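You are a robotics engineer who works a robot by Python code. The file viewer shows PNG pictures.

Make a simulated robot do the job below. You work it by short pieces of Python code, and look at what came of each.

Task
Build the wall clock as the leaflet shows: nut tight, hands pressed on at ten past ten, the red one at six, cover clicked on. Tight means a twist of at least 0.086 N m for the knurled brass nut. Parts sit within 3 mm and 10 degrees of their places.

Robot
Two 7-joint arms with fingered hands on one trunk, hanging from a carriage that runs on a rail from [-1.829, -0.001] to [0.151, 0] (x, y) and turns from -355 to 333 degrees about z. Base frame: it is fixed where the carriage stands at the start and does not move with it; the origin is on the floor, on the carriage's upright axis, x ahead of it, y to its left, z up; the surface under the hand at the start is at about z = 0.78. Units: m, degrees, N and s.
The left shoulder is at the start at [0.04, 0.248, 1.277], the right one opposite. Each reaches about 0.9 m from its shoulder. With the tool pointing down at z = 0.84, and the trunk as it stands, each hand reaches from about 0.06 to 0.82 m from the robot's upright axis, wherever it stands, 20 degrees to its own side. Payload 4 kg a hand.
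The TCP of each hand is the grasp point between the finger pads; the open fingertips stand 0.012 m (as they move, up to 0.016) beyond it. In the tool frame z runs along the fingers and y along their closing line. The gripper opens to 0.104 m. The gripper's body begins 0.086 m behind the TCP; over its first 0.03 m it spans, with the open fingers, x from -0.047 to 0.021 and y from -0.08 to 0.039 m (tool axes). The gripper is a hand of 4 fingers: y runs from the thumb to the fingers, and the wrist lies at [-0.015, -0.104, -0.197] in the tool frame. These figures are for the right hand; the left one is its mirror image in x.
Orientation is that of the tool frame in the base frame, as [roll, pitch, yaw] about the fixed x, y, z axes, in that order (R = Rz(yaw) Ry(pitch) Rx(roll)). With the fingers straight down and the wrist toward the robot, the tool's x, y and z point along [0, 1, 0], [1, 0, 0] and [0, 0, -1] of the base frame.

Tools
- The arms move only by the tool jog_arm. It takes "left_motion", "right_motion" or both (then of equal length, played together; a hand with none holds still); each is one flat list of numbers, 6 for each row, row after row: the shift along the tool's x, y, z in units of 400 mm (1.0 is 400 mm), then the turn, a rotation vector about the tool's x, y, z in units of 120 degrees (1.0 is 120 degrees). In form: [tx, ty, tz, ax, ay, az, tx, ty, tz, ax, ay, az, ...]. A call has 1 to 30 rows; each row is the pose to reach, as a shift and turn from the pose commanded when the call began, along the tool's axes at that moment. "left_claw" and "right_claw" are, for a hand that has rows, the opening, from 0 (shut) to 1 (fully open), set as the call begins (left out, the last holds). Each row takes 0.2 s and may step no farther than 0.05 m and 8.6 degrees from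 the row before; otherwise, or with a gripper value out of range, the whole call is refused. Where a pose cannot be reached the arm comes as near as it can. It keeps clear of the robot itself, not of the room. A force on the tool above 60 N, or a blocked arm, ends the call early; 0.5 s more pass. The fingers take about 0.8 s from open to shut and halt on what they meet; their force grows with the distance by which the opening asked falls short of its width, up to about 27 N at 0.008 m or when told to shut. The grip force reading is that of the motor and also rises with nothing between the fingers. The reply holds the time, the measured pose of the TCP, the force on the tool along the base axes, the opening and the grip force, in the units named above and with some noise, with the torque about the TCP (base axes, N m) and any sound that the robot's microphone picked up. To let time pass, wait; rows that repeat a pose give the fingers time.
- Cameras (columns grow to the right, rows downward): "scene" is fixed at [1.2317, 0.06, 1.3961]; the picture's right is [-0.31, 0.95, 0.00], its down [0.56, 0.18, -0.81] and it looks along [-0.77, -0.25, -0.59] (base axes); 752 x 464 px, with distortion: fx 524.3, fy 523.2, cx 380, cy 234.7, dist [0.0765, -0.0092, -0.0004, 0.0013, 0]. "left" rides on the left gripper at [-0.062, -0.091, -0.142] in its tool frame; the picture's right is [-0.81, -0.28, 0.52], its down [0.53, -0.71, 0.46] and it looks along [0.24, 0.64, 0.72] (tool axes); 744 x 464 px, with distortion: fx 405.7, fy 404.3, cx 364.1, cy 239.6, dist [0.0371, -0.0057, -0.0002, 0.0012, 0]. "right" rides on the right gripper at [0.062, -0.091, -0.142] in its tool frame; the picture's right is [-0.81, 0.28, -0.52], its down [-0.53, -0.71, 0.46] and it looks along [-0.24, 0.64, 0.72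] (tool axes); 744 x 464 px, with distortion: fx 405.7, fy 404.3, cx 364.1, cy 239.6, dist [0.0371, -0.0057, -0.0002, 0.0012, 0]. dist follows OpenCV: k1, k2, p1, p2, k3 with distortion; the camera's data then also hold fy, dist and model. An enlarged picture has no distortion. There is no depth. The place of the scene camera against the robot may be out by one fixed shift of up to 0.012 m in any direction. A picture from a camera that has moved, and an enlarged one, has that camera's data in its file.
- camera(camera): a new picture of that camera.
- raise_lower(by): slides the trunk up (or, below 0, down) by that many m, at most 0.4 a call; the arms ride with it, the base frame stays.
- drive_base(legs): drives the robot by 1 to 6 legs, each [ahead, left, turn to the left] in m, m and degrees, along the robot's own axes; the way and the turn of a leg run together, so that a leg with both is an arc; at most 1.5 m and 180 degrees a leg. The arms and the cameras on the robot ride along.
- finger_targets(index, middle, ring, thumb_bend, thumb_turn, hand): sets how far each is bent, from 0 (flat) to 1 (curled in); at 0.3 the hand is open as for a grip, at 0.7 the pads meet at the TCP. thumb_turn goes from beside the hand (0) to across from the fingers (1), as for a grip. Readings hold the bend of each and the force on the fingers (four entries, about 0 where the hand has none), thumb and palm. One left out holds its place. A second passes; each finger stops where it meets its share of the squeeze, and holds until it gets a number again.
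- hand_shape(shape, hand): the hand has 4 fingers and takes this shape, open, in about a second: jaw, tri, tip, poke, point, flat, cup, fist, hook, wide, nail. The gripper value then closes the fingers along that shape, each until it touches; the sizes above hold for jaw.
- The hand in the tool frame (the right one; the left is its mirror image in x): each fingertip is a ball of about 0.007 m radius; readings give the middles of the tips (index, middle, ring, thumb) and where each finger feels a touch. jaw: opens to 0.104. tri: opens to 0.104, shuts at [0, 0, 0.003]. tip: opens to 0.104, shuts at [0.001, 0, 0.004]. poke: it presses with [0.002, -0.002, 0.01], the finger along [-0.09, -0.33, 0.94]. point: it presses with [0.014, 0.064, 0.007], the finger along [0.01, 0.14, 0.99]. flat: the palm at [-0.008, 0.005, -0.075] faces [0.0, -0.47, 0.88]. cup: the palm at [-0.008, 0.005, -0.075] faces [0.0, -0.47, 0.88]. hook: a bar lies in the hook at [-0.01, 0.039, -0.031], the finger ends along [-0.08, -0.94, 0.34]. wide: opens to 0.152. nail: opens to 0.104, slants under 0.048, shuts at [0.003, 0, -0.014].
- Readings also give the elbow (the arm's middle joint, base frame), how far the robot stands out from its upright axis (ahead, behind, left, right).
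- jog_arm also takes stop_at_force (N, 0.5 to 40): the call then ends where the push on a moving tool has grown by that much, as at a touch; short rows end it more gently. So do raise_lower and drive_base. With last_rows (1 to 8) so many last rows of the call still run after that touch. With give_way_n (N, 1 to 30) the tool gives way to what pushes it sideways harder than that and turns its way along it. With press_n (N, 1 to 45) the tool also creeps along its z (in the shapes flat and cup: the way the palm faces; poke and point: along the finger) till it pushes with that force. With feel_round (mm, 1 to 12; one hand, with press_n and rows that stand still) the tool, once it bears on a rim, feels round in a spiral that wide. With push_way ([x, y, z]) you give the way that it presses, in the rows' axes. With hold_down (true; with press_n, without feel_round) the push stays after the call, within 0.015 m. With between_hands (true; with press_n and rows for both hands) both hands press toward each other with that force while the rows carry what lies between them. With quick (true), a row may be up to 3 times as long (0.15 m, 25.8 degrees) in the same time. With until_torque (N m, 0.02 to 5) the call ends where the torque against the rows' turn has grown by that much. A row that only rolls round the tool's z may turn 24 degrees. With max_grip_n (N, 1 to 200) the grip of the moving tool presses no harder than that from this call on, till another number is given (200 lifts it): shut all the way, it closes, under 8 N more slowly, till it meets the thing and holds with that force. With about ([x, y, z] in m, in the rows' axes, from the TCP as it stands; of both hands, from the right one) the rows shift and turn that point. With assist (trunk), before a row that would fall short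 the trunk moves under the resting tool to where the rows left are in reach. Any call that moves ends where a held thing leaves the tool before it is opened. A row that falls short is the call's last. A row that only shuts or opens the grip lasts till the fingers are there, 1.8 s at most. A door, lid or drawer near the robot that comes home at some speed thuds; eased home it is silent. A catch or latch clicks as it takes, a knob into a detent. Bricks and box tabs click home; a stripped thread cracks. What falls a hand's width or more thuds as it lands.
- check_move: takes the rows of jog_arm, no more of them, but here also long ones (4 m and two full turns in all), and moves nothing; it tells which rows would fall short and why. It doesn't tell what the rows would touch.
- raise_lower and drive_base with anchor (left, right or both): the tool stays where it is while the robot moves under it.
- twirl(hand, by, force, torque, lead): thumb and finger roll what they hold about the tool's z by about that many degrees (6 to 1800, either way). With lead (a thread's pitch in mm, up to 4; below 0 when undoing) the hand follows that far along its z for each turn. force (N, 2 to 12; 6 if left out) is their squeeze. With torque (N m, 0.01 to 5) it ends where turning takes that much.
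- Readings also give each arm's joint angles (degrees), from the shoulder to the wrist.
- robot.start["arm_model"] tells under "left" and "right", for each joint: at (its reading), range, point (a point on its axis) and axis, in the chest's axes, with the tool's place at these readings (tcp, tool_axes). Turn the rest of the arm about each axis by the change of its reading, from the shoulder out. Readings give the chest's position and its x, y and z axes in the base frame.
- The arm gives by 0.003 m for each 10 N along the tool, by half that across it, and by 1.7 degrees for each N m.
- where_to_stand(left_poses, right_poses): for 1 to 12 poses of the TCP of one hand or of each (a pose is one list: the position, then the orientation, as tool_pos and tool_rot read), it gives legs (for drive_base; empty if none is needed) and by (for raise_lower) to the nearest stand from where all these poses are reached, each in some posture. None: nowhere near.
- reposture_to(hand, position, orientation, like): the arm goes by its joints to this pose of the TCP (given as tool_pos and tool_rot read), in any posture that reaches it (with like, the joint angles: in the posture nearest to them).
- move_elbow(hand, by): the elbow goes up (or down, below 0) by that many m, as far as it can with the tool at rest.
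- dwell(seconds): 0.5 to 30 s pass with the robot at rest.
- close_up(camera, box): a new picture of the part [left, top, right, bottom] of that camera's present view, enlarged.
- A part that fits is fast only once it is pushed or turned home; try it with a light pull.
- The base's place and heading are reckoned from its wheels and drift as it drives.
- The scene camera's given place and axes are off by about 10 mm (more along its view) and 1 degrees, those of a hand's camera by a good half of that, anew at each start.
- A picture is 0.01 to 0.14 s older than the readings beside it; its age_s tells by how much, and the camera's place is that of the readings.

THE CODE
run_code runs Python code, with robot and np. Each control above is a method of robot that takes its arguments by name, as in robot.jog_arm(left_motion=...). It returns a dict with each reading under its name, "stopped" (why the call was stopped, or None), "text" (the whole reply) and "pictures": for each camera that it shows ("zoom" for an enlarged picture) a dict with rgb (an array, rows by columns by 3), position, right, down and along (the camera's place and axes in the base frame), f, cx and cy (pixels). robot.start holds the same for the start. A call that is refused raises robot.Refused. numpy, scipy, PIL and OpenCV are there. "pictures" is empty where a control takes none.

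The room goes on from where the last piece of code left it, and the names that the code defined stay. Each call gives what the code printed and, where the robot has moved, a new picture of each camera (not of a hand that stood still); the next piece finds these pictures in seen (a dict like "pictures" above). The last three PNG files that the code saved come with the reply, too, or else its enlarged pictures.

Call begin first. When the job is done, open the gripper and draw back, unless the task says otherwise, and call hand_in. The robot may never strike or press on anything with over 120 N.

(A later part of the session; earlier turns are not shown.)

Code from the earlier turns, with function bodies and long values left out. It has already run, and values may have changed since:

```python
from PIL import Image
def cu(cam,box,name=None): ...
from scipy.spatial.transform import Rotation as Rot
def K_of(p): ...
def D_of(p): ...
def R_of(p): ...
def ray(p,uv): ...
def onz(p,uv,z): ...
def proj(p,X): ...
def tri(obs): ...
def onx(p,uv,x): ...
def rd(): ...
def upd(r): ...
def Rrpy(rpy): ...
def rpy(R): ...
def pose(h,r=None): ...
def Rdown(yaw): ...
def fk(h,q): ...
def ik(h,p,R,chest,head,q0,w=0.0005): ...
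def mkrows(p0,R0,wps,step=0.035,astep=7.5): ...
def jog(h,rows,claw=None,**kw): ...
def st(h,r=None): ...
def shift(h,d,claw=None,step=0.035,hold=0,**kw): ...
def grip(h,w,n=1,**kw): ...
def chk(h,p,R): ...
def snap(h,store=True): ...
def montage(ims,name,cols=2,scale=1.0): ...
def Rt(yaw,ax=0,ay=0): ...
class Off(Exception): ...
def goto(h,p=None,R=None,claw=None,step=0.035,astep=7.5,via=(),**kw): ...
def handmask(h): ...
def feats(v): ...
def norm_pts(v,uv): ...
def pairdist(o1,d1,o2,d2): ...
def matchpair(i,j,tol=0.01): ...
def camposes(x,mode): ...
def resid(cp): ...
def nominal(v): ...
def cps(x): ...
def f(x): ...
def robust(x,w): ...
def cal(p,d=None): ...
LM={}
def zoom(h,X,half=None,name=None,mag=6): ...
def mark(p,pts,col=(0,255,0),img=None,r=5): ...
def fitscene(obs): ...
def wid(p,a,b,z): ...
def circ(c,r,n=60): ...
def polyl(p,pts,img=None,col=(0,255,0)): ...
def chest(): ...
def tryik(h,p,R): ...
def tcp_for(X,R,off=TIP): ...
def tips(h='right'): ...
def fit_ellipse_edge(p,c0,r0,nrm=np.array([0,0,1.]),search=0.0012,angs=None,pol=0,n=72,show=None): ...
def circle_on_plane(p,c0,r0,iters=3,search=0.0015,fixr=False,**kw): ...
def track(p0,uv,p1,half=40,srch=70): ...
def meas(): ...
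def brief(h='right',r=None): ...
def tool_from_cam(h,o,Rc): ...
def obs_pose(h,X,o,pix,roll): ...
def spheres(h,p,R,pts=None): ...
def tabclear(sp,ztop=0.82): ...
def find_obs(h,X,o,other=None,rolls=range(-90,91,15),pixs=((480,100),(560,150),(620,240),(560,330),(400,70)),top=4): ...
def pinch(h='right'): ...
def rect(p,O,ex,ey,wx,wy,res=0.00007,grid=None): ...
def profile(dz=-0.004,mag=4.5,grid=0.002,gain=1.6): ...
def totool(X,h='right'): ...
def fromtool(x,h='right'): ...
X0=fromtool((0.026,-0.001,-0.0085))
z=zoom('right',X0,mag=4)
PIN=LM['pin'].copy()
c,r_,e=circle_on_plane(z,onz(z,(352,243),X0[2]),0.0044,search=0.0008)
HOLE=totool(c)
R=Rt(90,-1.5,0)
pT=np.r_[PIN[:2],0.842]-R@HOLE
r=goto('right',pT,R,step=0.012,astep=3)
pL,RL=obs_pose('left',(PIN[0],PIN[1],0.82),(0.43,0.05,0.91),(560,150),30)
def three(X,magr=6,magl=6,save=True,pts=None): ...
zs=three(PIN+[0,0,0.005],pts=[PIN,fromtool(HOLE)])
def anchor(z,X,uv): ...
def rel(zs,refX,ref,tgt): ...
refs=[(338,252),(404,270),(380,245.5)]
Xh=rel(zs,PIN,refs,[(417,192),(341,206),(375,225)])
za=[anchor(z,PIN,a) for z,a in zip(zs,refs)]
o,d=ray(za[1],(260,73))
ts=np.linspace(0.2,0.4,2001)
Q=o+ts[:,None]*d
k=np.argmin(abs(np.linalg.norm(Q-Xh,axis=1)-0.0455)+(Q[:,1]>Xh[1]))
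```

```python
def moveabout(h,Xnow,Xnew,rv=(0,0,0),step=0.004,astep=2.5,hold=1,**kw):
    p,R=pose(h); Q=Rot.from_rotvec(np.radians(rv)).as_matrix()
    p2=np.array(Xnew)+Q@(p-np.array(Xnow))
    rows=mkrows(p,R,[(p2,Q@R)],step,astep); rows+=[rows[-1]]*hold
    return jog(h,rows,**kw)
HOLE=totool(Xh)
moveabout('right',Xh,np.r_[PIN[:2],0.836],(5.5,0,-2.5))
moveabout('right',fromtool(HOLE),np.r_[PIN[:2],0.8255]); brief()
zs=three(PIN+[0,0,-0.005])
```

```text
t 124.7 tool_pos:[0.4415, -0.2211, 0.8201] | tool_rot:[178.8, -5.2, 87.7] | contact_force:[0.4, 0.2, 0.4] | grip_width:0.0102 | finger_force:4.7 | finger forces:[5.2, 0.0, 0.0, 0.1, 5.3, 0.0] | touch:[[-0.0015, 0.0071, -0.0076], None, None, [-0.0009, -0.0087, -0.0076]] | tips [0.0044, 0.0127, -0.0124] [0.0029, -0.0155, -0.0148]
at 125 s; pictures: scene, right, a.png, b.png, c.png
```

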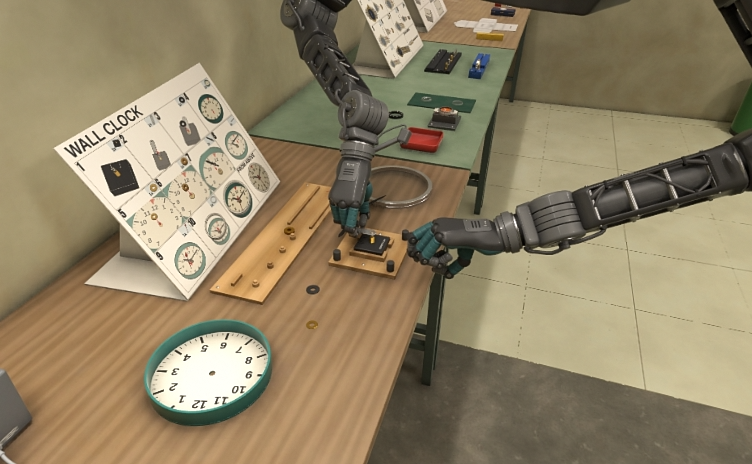

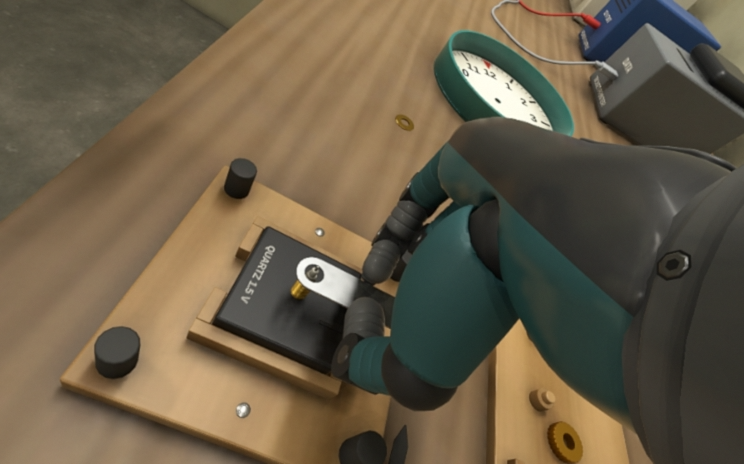

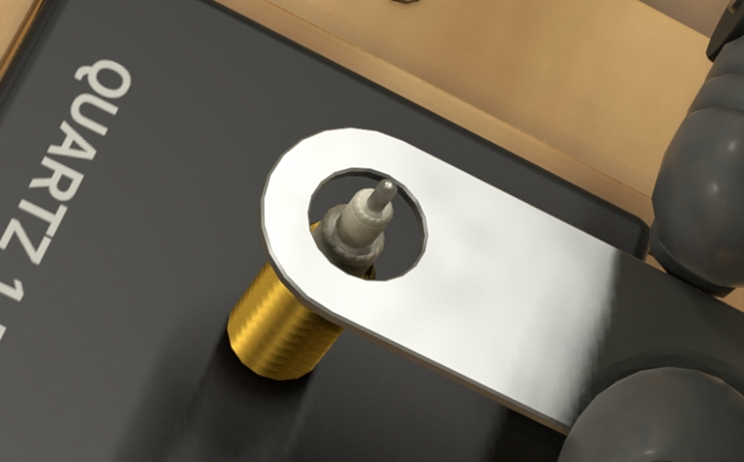

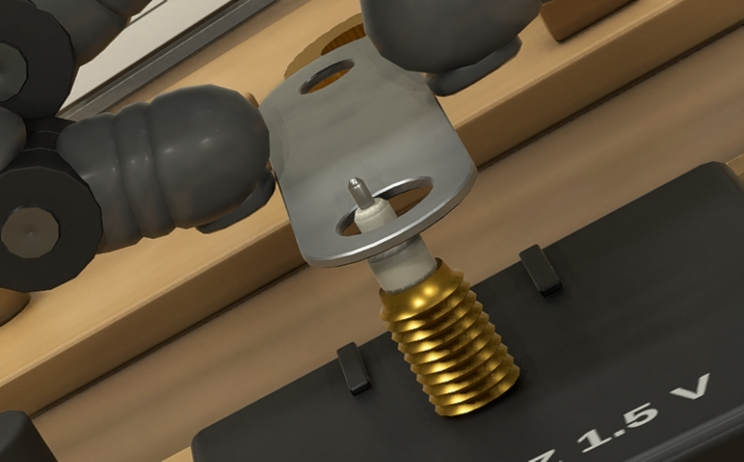

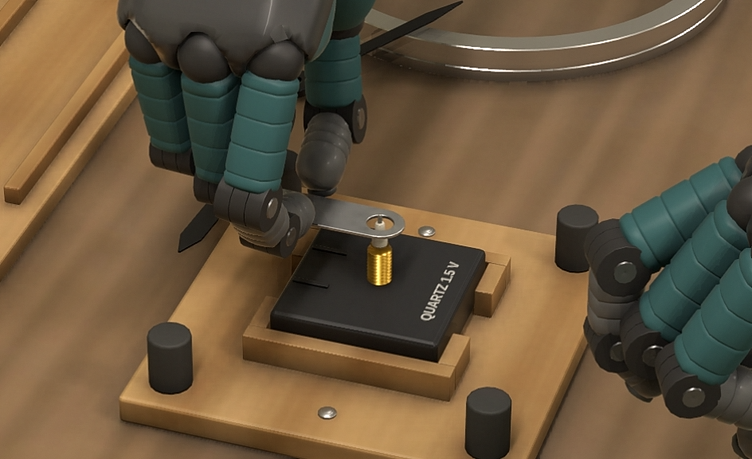

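```python
refs=[(388,185),(355,181),(380.5,215)]
Xh=rel(zs,PIN,refs,[(367.5,224),(384,206),(379.5,222)])
za=[anchor(z,PIN,a) for z,a in zip(zs,refs)]
o,d=ray(za[1],(328,76)); ts=np.linspace(0.2,0.4,2001); Q=o+ts[:,None]*d; k=np.argmin(abs(np.linalg.norm(Q-Xh,axis=1)-0.0455)+(Q[:,1]>Xh[1])); print(Q[k]-Xh)
a,b=onz(za[0],(400,142),Xh[2]),onz(za[0],(615,249),Xh[2]); print(np.degrees(np.arctan2(*(b-a)[1::-1])))
a,b=onz(za[0],(320,313),Xh[2]),onz(za[0],(570,428),Xh[2]); print(np.degrees(np.arctan2(*(b-a)[1::-1])))
a,b=onz(za[0],(215,2),0.8045),onz(za[0],(630,215),0.8045); print('movement edge',np.degrees(np.arctan2(*(b-a)[1::-1])))
```

```text
rel mm [-1.11 -0.48 -3.7 ] res [0.25 0.12 0.26]
[-0.0001 -0.0455  0.0005]
-89.52940518633262
-88.55477334168597
movement edge -90.17517478144637
at 125 s; pictures: none, as the robot has not moved
```

```python
moveabout('right',Xh,np.r_[PIN[:2],0.8185],(0,0,-0.5)); brief()
zs=three(PIN+[0,0,-0.01])
```

```text
t 125.6 tool_pos:[0.4414, -0.2222, 0.8126] | tool_rot:[178.3, -5.4, 87.3] | contact_force:[0.1, 0.9, 0.0] | grip_width:0.0097 | finger_force:5.3 | finger forces:[4.2, 0.0, 0.1, 0.0, 4.2, 0.0] | touch:[[-0.001, 0.0056, -0.0063], None, None, [-0.001, -0.0098, -0.0066]] | tips [0.0044, 0.0127, -0.0124] [0.0026, -0.0151, -0.0133]
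at 126 s; pictures: scene, right, a.png, b.png, c.png
```

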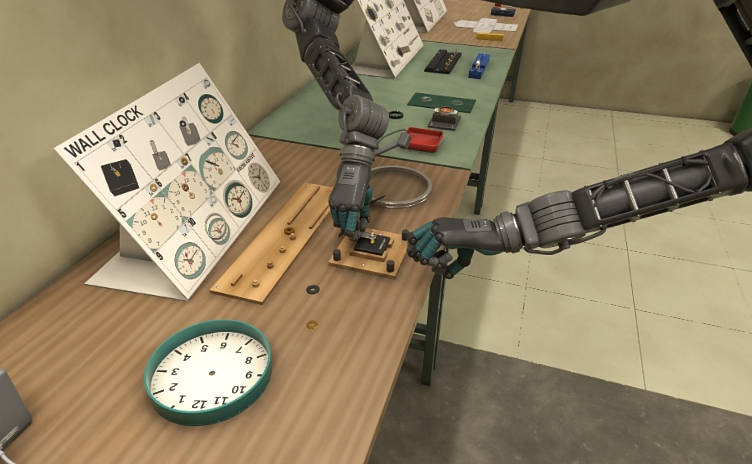

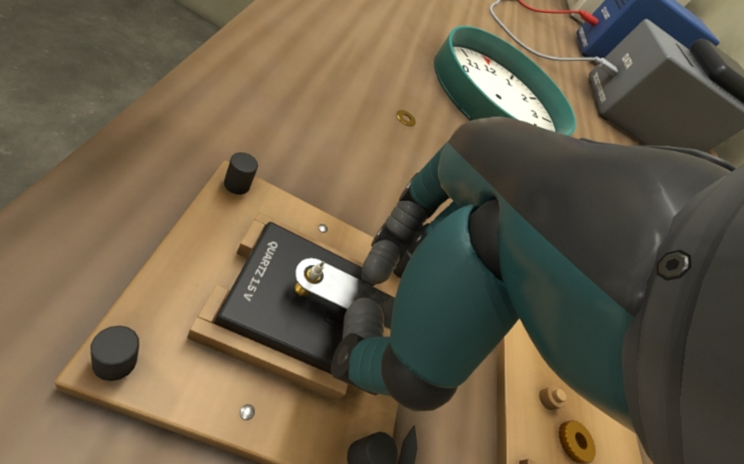

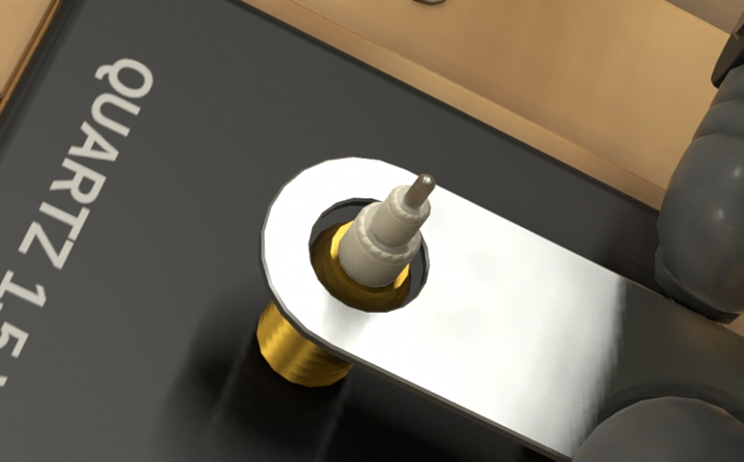

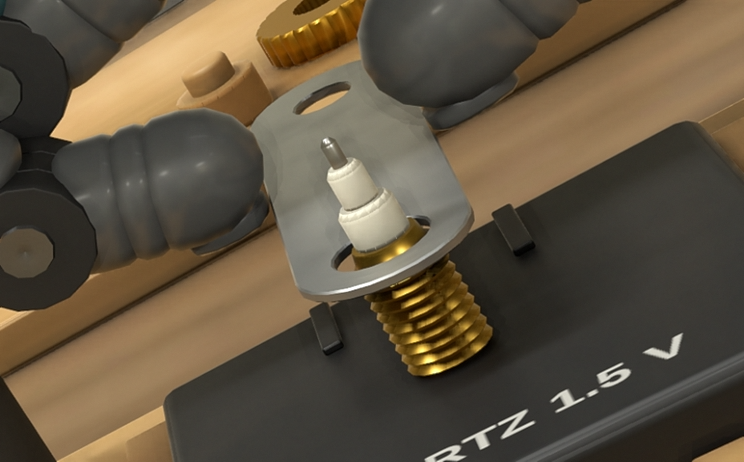

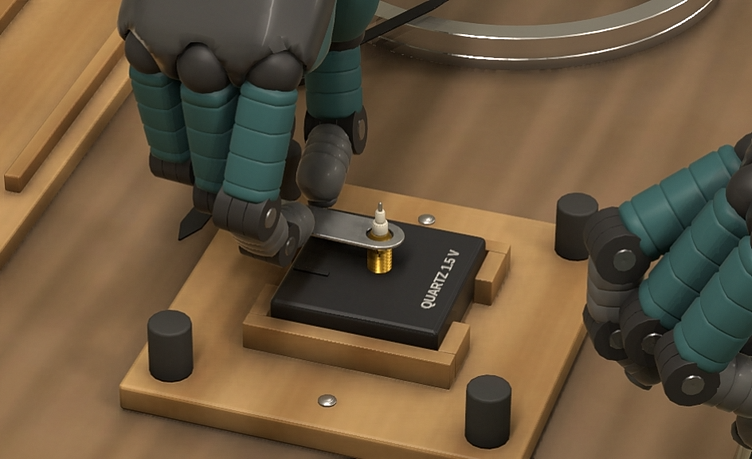

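```python
refs=[(426,179),(327,142),(380.5,203)]
Xh=rel(zs,PIN,refs,[(369,255),(381,244),(380,236)])
r=moveabout('right',Xh,np.r_[PIN[:2],0.8085],step=0.002); brief()
zs=three(PIN+[0,-0.008,-0.018],magr=4,magl=5)
```

```text
rel mm [  0.56  -0.11 -11.95] res [0.09 0.36 0.35]
t 126.9 tool_pos:[0.4425, -0.2199, 0.8047] | tool_rot:[178.3, -5.4, 87.3] | contact_force:[-0.2, -0.4, -0.4] | grip_width:0.0097 | finger_force:5.3 | finger forces:[4.3, 0.0, 0.0, 0.0, 4.3, 0.1] | touch:[[-0.0009, 0.0062, -0.0071], None, None, [-0.0006, -0.0096, -0.007]] | tips [0.0044, 0.0127, -0.0124] [0.0026, -0.0151, -0.0133]
at 127 s; pictures: scene, right, a.png, b.png, c.png
```

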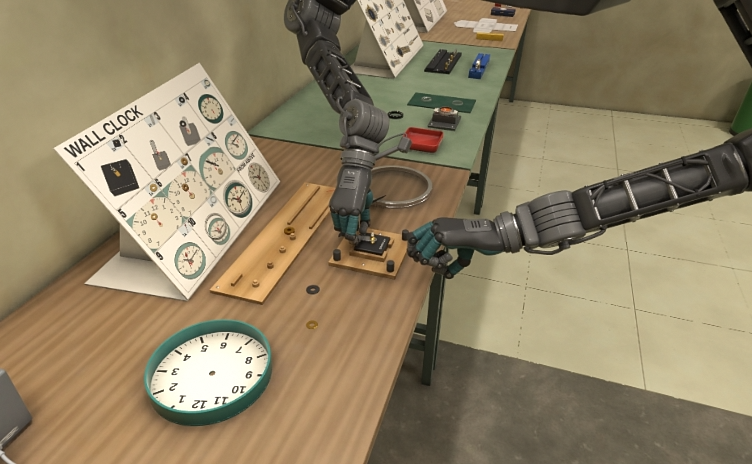

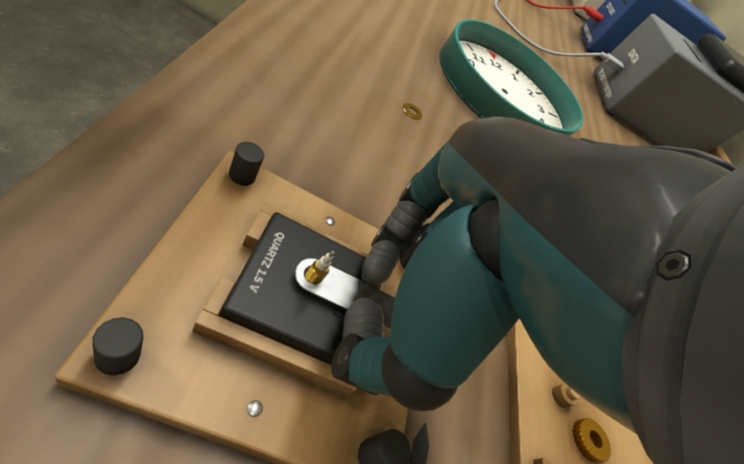

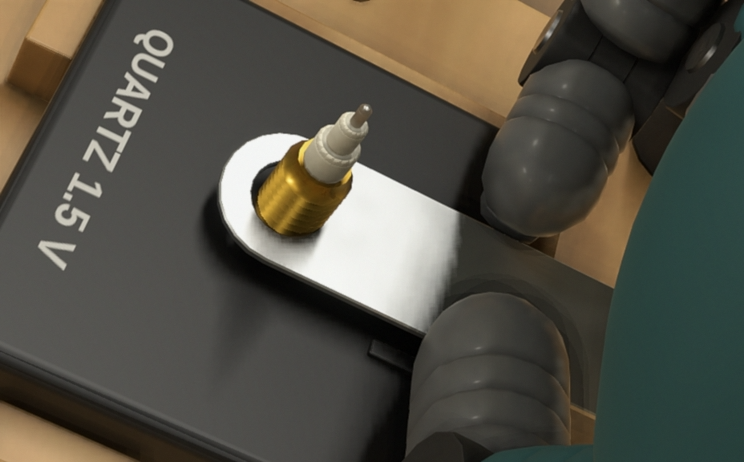

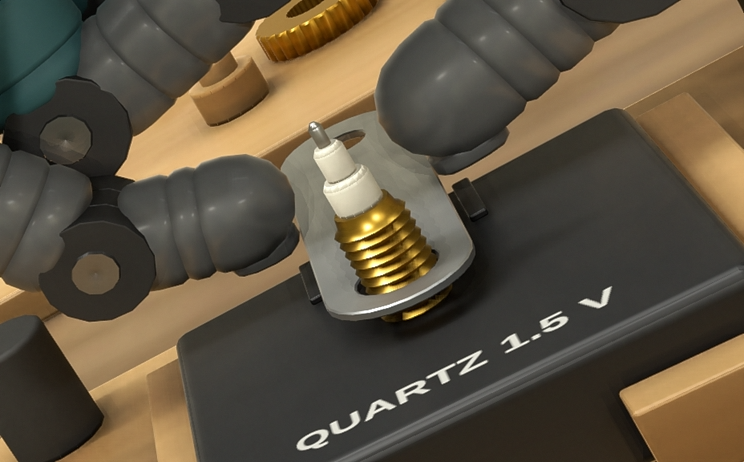

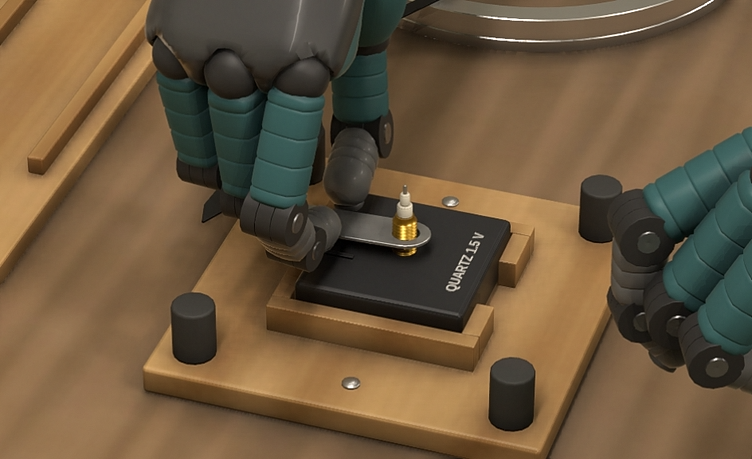

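```python
r=shift('right',(0,-0.0003,-0.0025),step=0.001,hold=1); brief()
grip('right',0.019,3); brief()
shift('right',(0,-0.005,0.035),step=0.008); upd(robot.dwell(seconds=0.5))
zs=three(PIN+[0,-0.015,-0.022],magr=3.5,magl=4.5)
```

```text
t 127.8 tool_pos:[0.4424, -0.2214, 0.8022] | tool_rot:[178.4, -5.4, 87.3] | contact_force:[0.5, -0.4, -0.3] | grip_width:0.0097 | finger_force:5.1 | finger forces:[4.2, 0.0, 0.0, 0.0, 4.2, 0.0] | touch:[[-0.0008, 0.006, -0.0064], None, None, [-0.0015, -0.009, -0.0073]] | tips [0.0044, 0.0127, -0.0124] [0.0026, -0.0151, -0.0133]
t 129.2 tool_pos:[0.4425, -0.2213, 0.8022] | tool_rot:[178.3, -5.4, 87.3] | contact_force:[-1.2, -0.1, 0.1] | mean force:[0.09, 0.16, -0.09] | grip_width:0.0191 | finger_force:0.1 | finger forces:[0.0, 0.0, 0.0, 0.0, 0.0, 0.0] | tips [0.0032, 0.0169, -0.013] [0.0021, -0.0171, -0.0148]
at 131 s; pictures: scene, right, a.png, b.png, c.png
```

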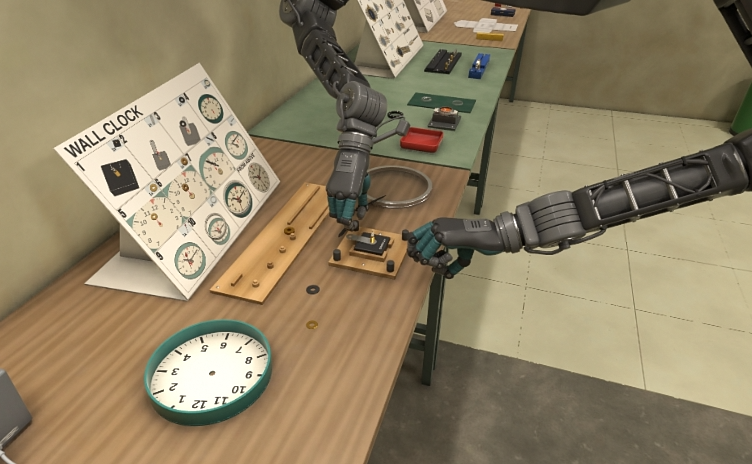

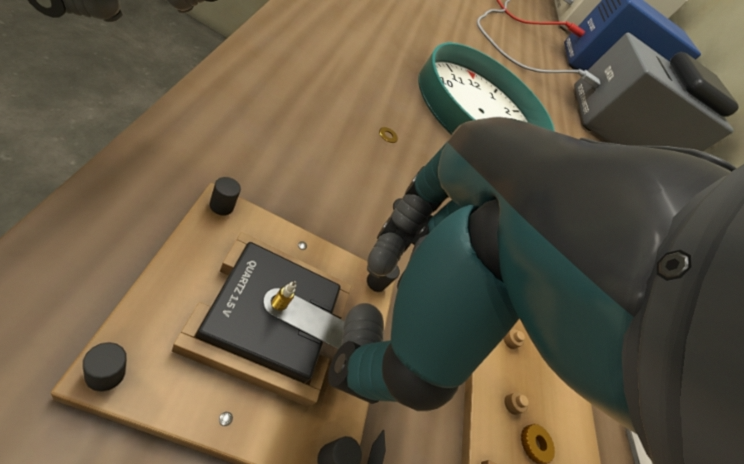

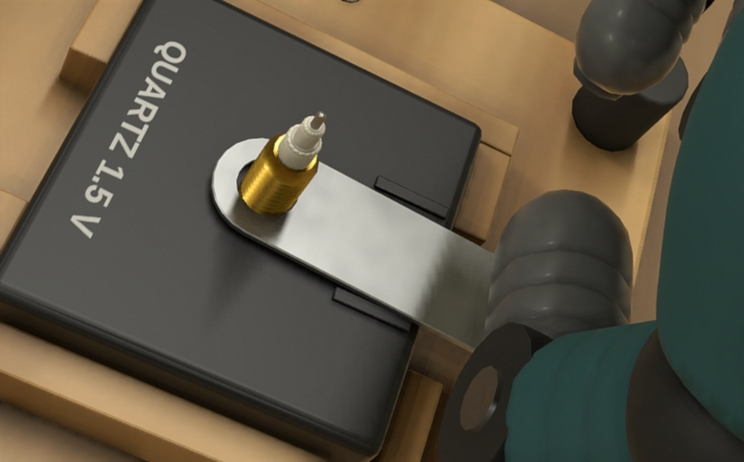

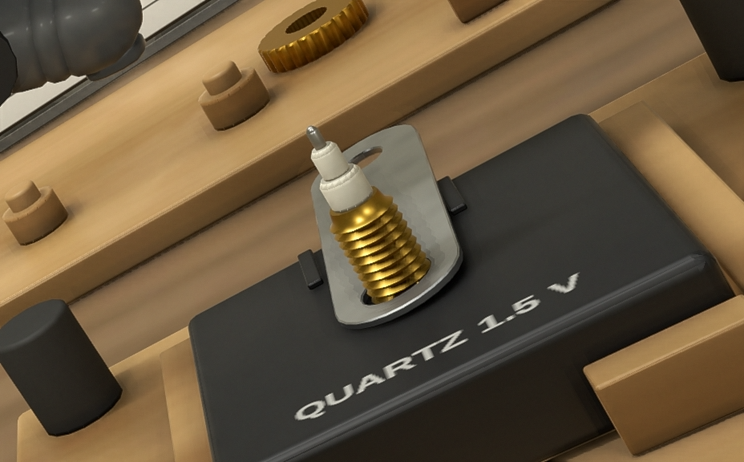

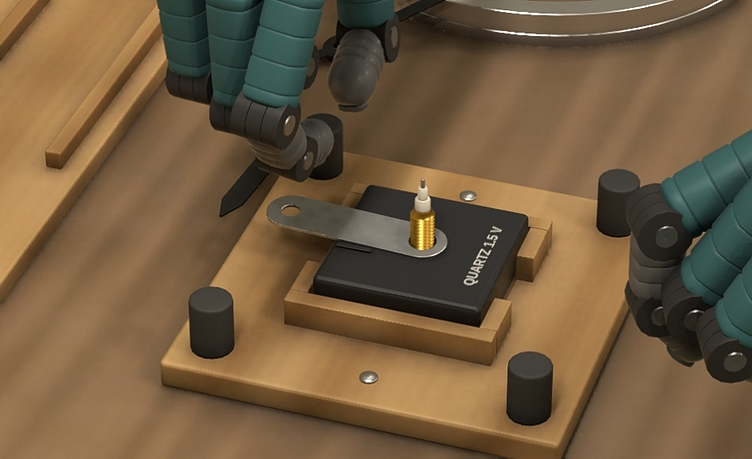

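```python
zs=three(np.array([0.4417,-0.212,0.805]))
for z,n in zip(zs,'abc'):
    Image.fromarray((255*(z['rgb']/255.)**0.6).astype(np.uint8)).save(n+'.png')
```

```text
at 131 s; pictures: a.png, b.png, c.png
```

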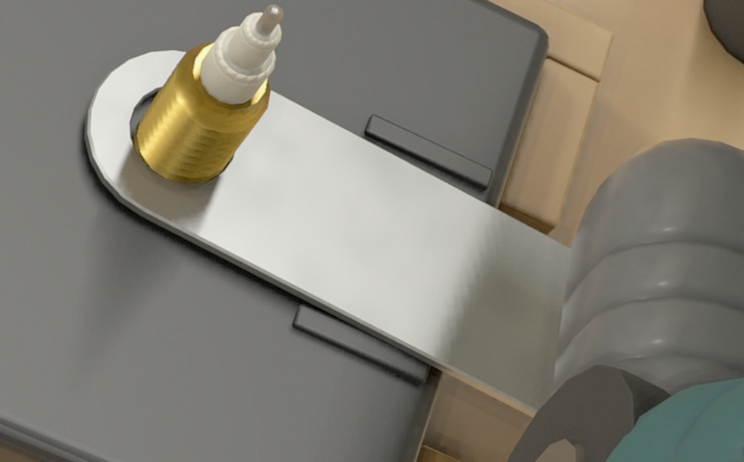

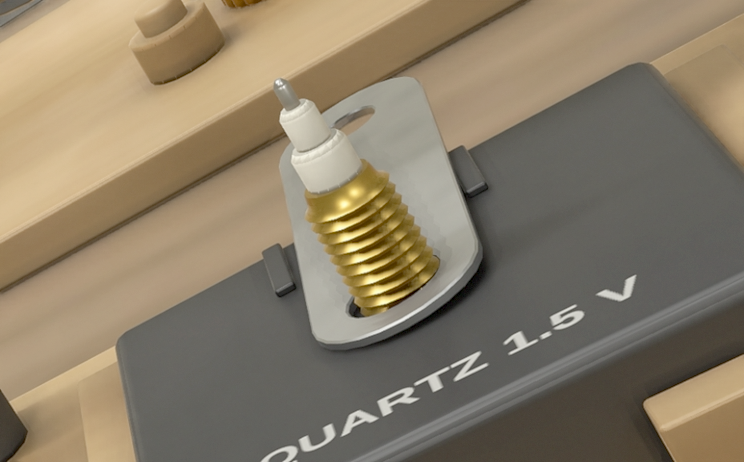

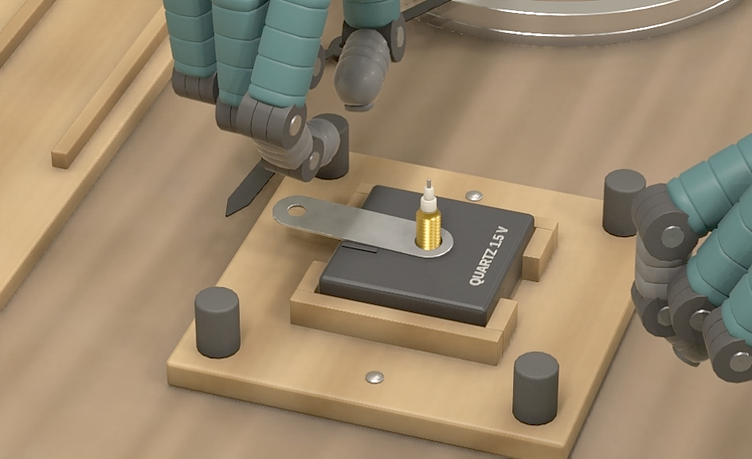

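```python
R=Rt(90,-1.5,0)
goto('right',tcp_for((0.4420,-0.232,0.83),R),R,step=0.01)
r=goto('right',tcp_for((0.4420,-0.232,0.8128),R),R,step=0.004,stop_at_force=2); upd(robot.dwell(seconds=0.5)); brief(); print(pinch())
zs=three(np.array([0.4417,-0.222,0.807]),magr=4,magl=5)
```

```text
t 134.3 tool_pos:[0.4413, -0.2353, 0.7991] | tool_rot:[178.4, -0.5, 90.0] | contact_force:[0.7, 0.3, -0.2] | mean force:[-0.24, -0.51, 0.12] | grip_width:0.0189 | finger_force:0.1 | finger forces:[0.1, 0.1, 0.0, 0.0, 0.0, 0.1] | tips [0.0032, 0.0169, -0.013] [0.0021, -0.0171, -0.0148]
[ 0.4409 -0.2324  0.8136]
at 134 s; pictures: scene, right, a.png, b.png, c.png
```

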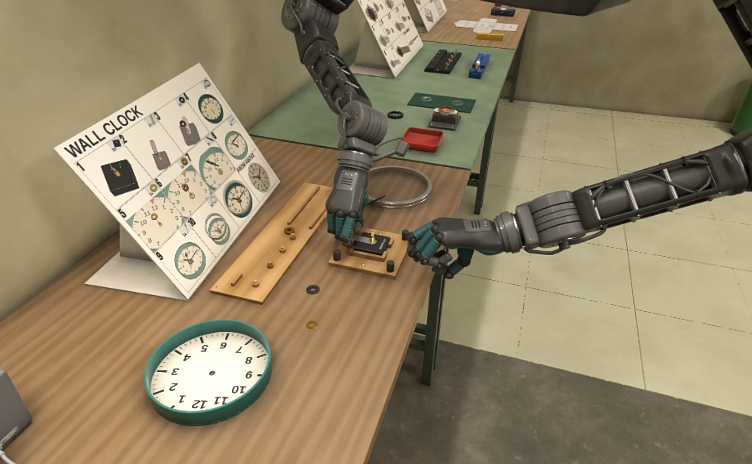

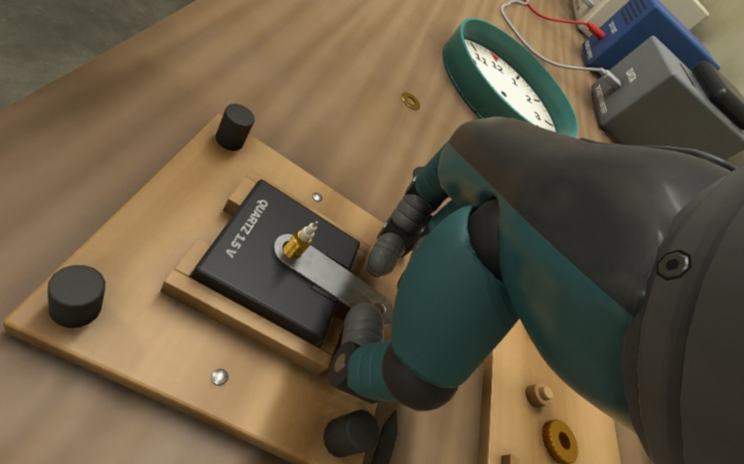

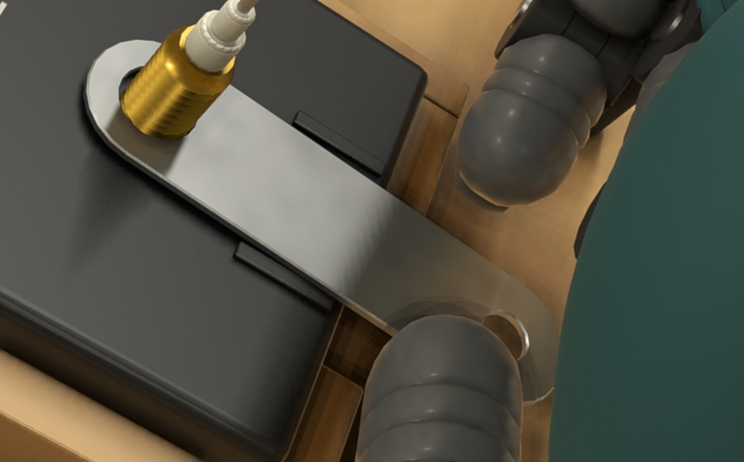

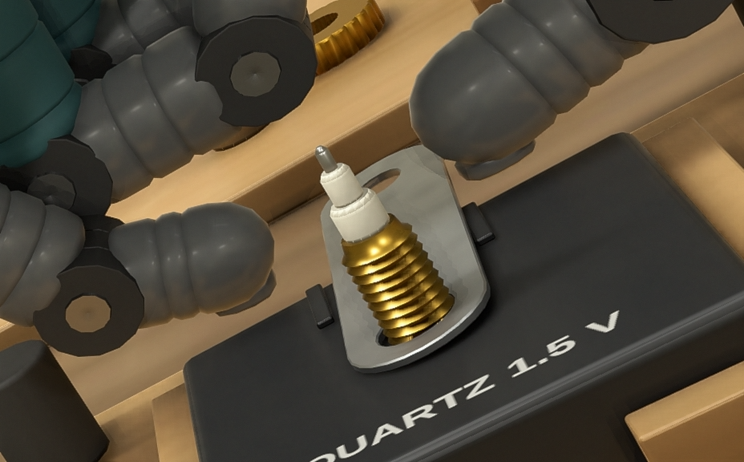

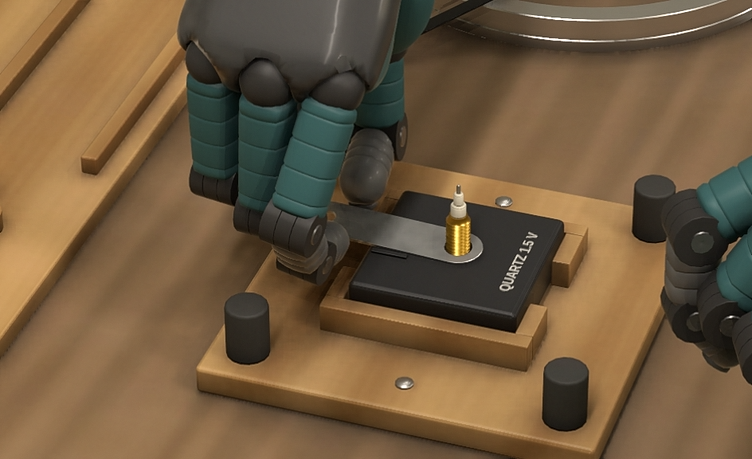

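```python
shift('right',(0.002,0,-0.0008),step=0.0007,hold=2); brief()
zs=three(np.array([0.4417,-0.215,0.806]),magr=5,magl=6)
for z,n in zip(zs,'abc'):
    Image.fromarray((255*(z['rgb']/255.)**0.7).astype(np.uint8)).save(n+'.png')
```

```text
t 135.6 tool_pos:[0.4427, -0.2349, 0.7972] | tool_rot:[178.4, -0.5, 90.0] | contact_force:[-0.2, 0.0, 0.4] | mean force:[0.04, -0.33, 0.0] | grip_width:0.0189 | finger_force:0.0 | finger forces:[0.1, 0.0, 0.0, 0.1, 0.0, 0.0] | tips [0.0032, 0.0169, -0.013] [0.0021, -0.0171, -0.0148]
at 136 s; pictures: scene, a.png, b.png, c.png
```

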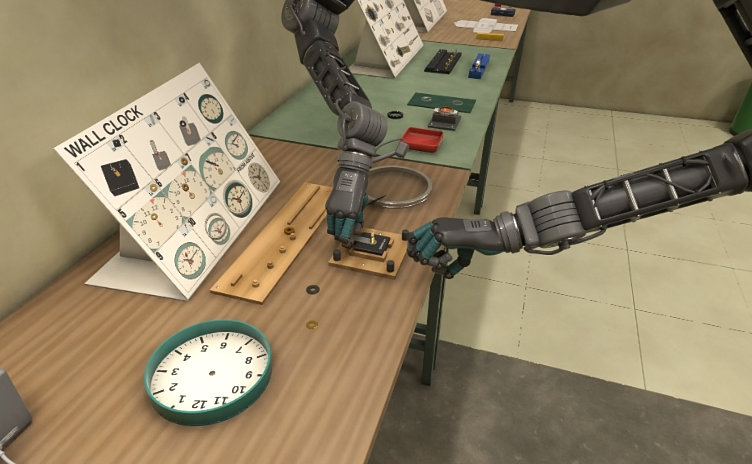

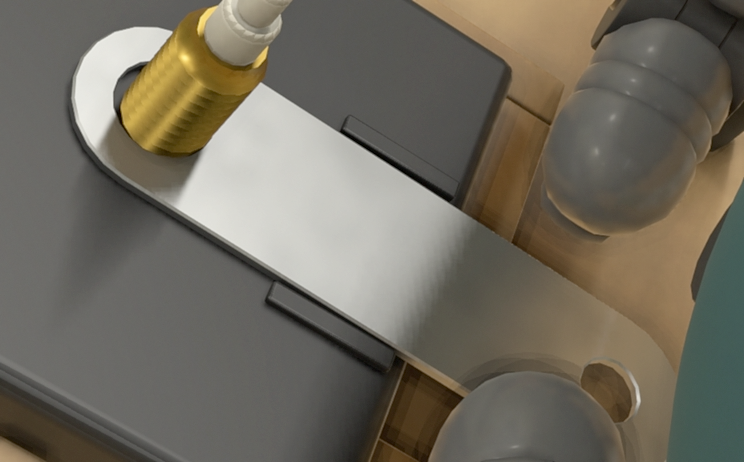

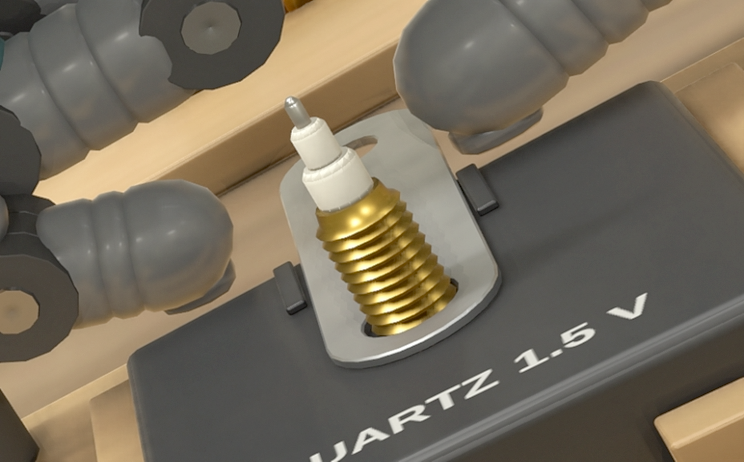

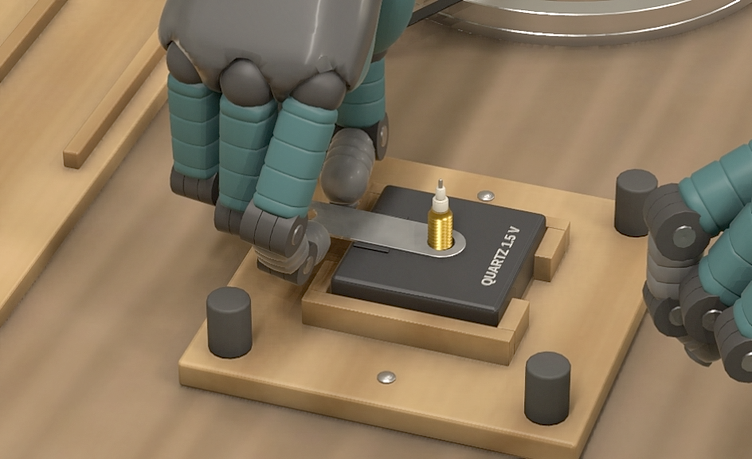

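```python
p,R=pose('right')
goto('right',p+[-0.002,0,0.06],R,via=[(p+[-0.002,0,0.002],R)],step=0.012)
R=Rt(90,-1.5,0); W=LM['rubber'].copy(); W[2]=0.781
goto('right',tcp_for((W[0],W[1],0.86),R),R,claw=0.029/0.104)
goto('right',tcp_for((W[0],W[1],0.80),R),R); upd(robot.dwell(seconds=0.5)); brief(); print(pinch())
zs=three(W+[0,0,0.006],magr=4,magl=6,pts=[W,pinch()])
```

```text
t 140.1 tool_pos:[0.5789, -0.261, 0.786] | tool_rot:[178.4, 0.1, 89.8] | contact_force:[0.0, -0.5, 0.8] | mean force:[0.07, 0.03, -0.31] | grip_width:0.0281 | finger_force:0.1 | finger forces:[0.0, 0.1, 0.1, 0.1, 0.0, 0.0] | tips [0.0022, 0.0219, -0.0128] [0.001, -0.0217, -0.0153]
[ 0.5785 -0.258   0.8005]
at 140 s; pictures: scene, right, a.png, b.png, c.png
```

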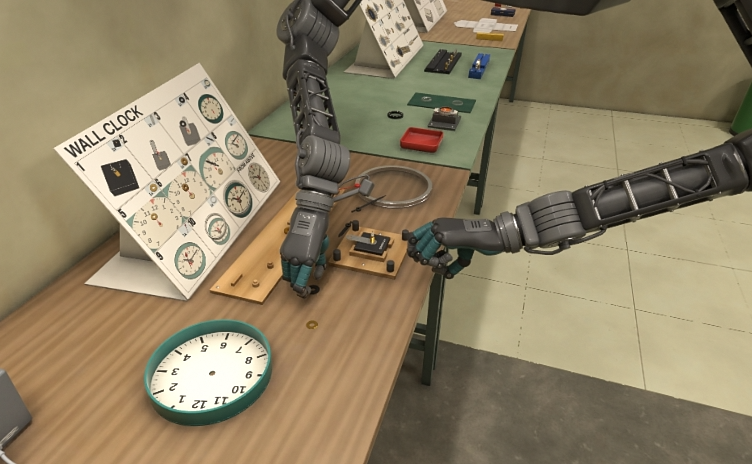

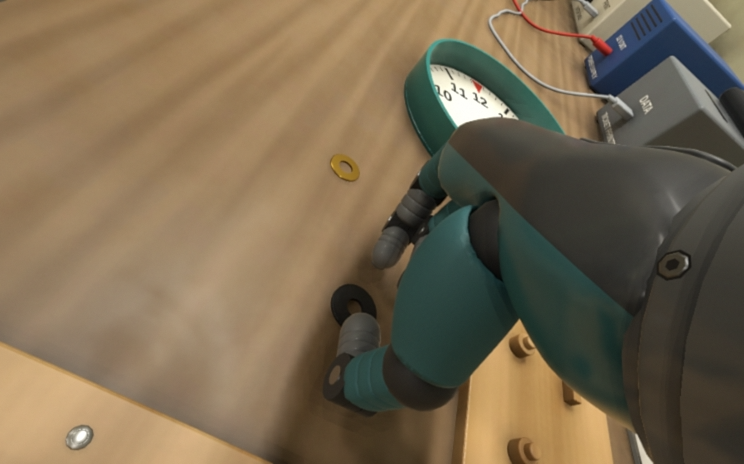

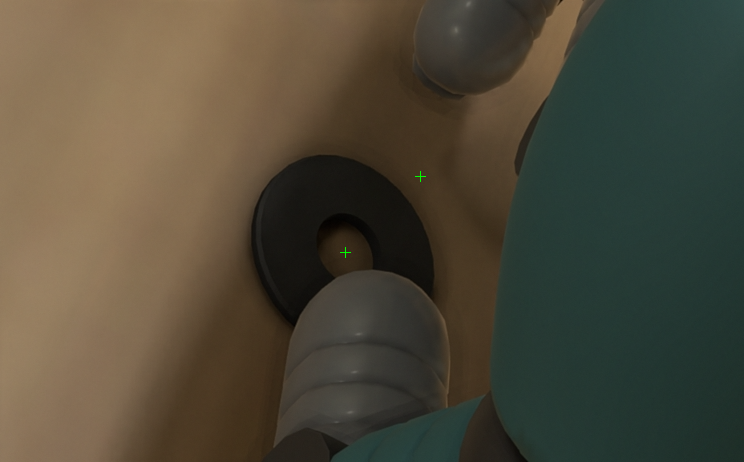

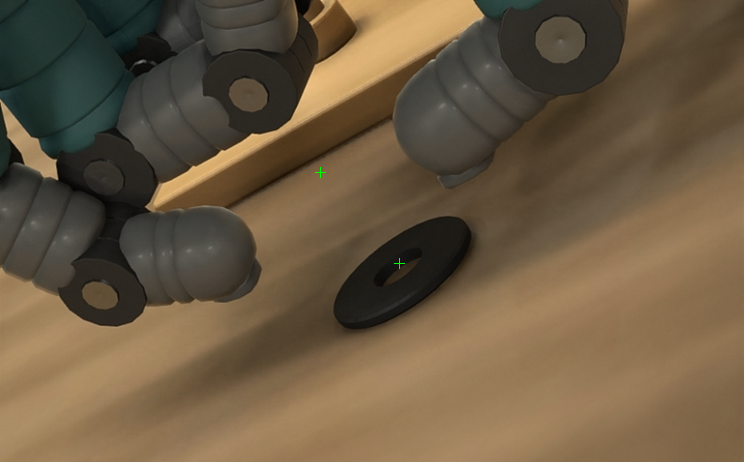

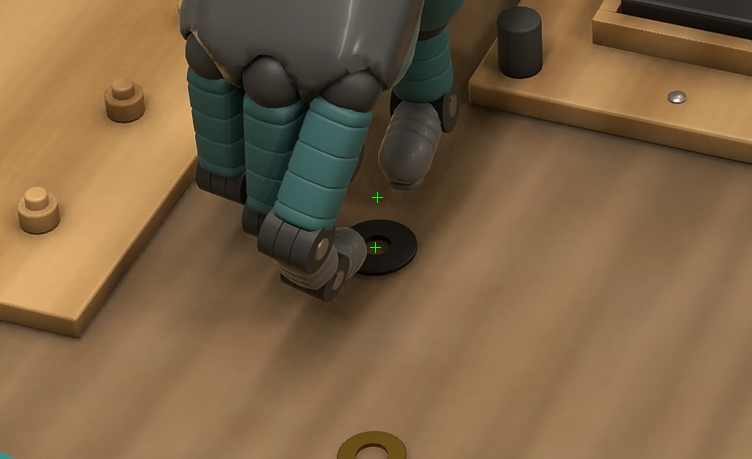

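```python
c,r_,e=circle_on_plane(zs[0],onz(zs[0],(346,247),0.781),0.012,search=0.001,angs=np.arange(-130,70,5)); print(c,r_,e)
def pick(X,zsurf=0.779,press=4,gn=5,view=None,dx=0.0):
    p=pinch(); R=pose('right')[1]
    d=np.array([X[0]-p[0],X[1]-p[1],zsurf+0.0115-p[2]])-R[:,0]*dx
    shift('right',d,step=0.005,hold=1); print('pinch',pinch(),'target',X)
    jog('right',[np.zeros(6)]*6,press_n=press); brief()
    jog('right',[np.zeros(6)]*6,claw=0,max_grip_n=gn,press_n=press); brief()
def lift(h1=0.005,h2=0.02):
    r=shift('right',(0,0,h1),step=0.0008)
    if not r['stopped']: r=shift('right',(0,0,h2),step=0.005,hold=1)
    brief(); return not r['stopped']
pick(c); lift()
zs=three(pinch()-[0,0,0.006],magr=5,magl=6)
```

```text
[ 0.5781 -0.2601  0.781 ] 0.012254675367299656 6.074862043710296e-05
pinch [ 0.5783 -0.2606  0.7892] target [ 0.5781 -0.2601  0.781 ]
t 142.4 tool_pos:[0.5809, -0.2638, 0.7731] | tool_rot:[178.4, 0.0, 89.9] | contact_force:[-1.2, -0.1, 5.0] | mean force:[-0.59, 0.17, 2.88] | grip_width:0.0288 | finger_force:0.0 | finger forces:[0.6, 0.1, 0.0, 0.0, 3.6, 0.0] | touch:[[0.0055, 0.0181, -0.0062], None, None, [-0.0016, -0.0232, -0.0088]] | tips [0.0019, 0.022, -0.0144] [0.001, -0.0217, -0.0153]
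t 144.1 tool_pos:[0.5788, -0.2652, 0.7737] | tool_rot:[178.3, 0.0, 89.9] | contact_force:[-2.4, -0.3, 5.7] | mean force:[-1.27, -0.23, 4.29] | grip_width:0.0169 | finger_force:5.0 | finger forces:[7.1, 0.0, 0.0, 0.0, 9.2, 0.0] | touch:[[0.0031, 0.0112, -0.0083], None, None, [0.0029, -0.0131, -0.0077]] | tips [0.0036, 0.0146, -0.0142] [0.003, -0.0175, -0.0154]
t 147.4 tool_pos:[0.5796, -0.2659, 0.796] | tool_rot:[178.3, 0.1, 89.7] | contact_force:[-0.4, -0.3, -0.6] | grip_width:0.0169 | finger_force:5.0 | finger forces:[5.1, 0.0, 0.1, 0.1, 4.9, 0.1] | touch:[[0.0014, 0.0102, -0.008], None, None, [0.0042, -0.0117, -0.0085]] | tips [0.0036, 0.0146, -0.0142] [0.003, -0.0175, -0.0154]
at 147 s; pictures: scene, right, a.png, b.png, c.png
```

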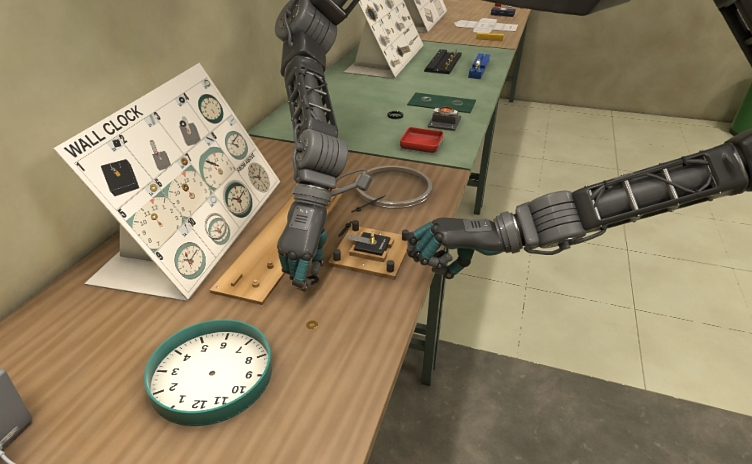

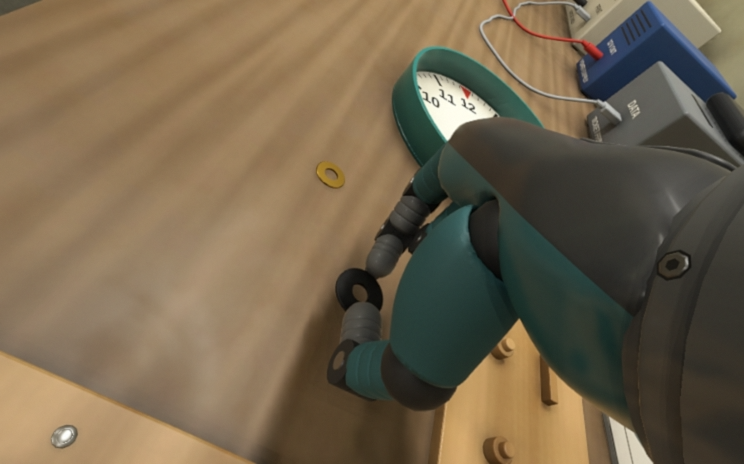

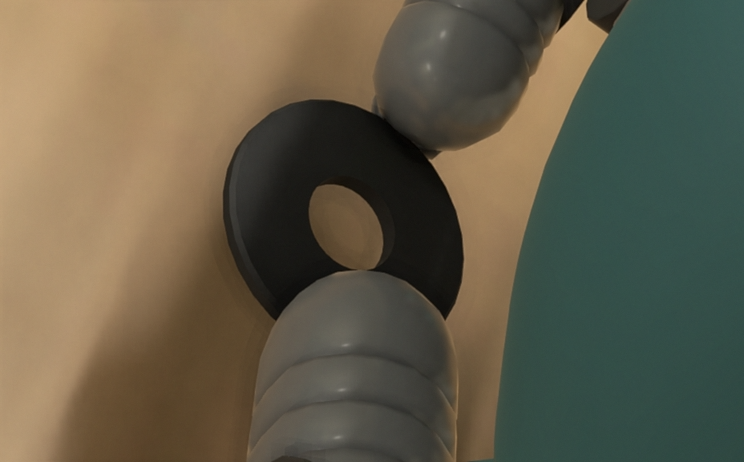

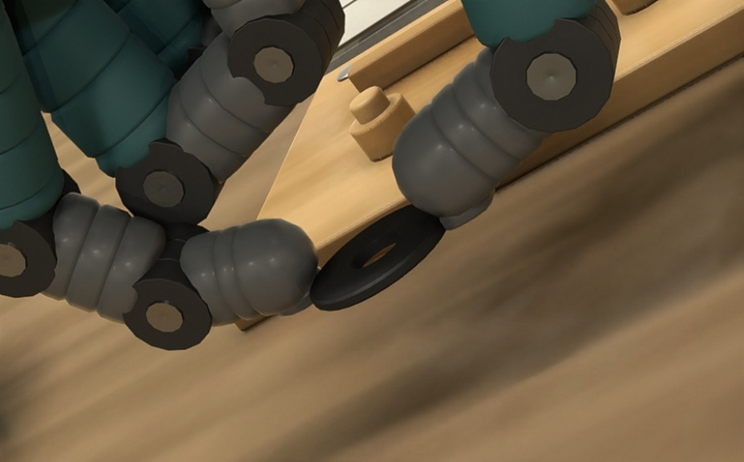

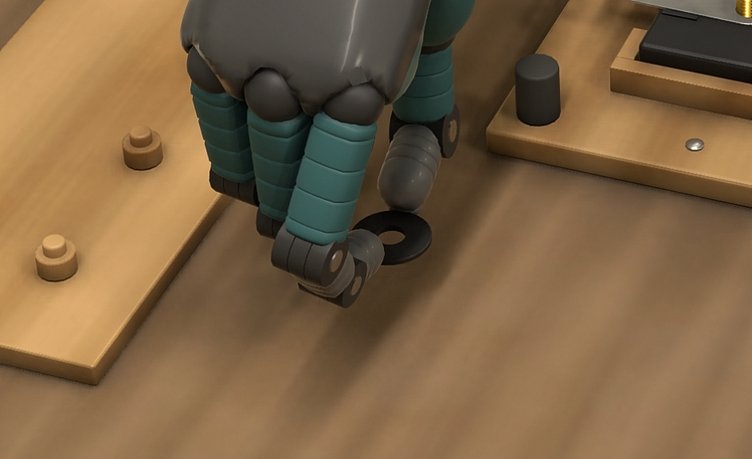

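```python
Xh,e=tri([(zs[0],(346,227)),(zs[1],(378,256))]); HOLE=totool(Xh); print(HOLE,e)
shift('right',(0,0,0.05),step=0.012)
moveabout('right',fromtool(HOLE),np.r_[PIN[:2],0.85],step=0.015)
moveabout('right',fromtool(HOLE),np.r_[PIN[:2],0.836],step=0.005,hold=2); brief()
zs=three(PIN+[0,0,0.002],magr=6,magl=6)
```

```text
[ 0.0047  0.0005 -0.0057] [0.0001975819607268119, 0.00019758196072688878]
t 152.5 tool_pos:[0.4409, -0.2012, 0.8301] | tool_rot:[178.8, 0.2, 90.3] | contact_force:[-0.2, 0.6, -0.1] | mean force:[0.58, -0.18, -0.17] | grip_width:0.0169 | finger_force:5.1 | finger forces:[5.1, 0.0, 0.1, 0.1, 5.0, 0.0] | touch:[[0.0023, 0.0106, -0.0076], None, None, [0.0034, -0.0129, -0.008]] | tips [0.0036, 0.0146, -0.0142] [0.003, -0.0175, -0.0154]
at 153 s; pictures: scene, right, a.png, b.png, c.png
```

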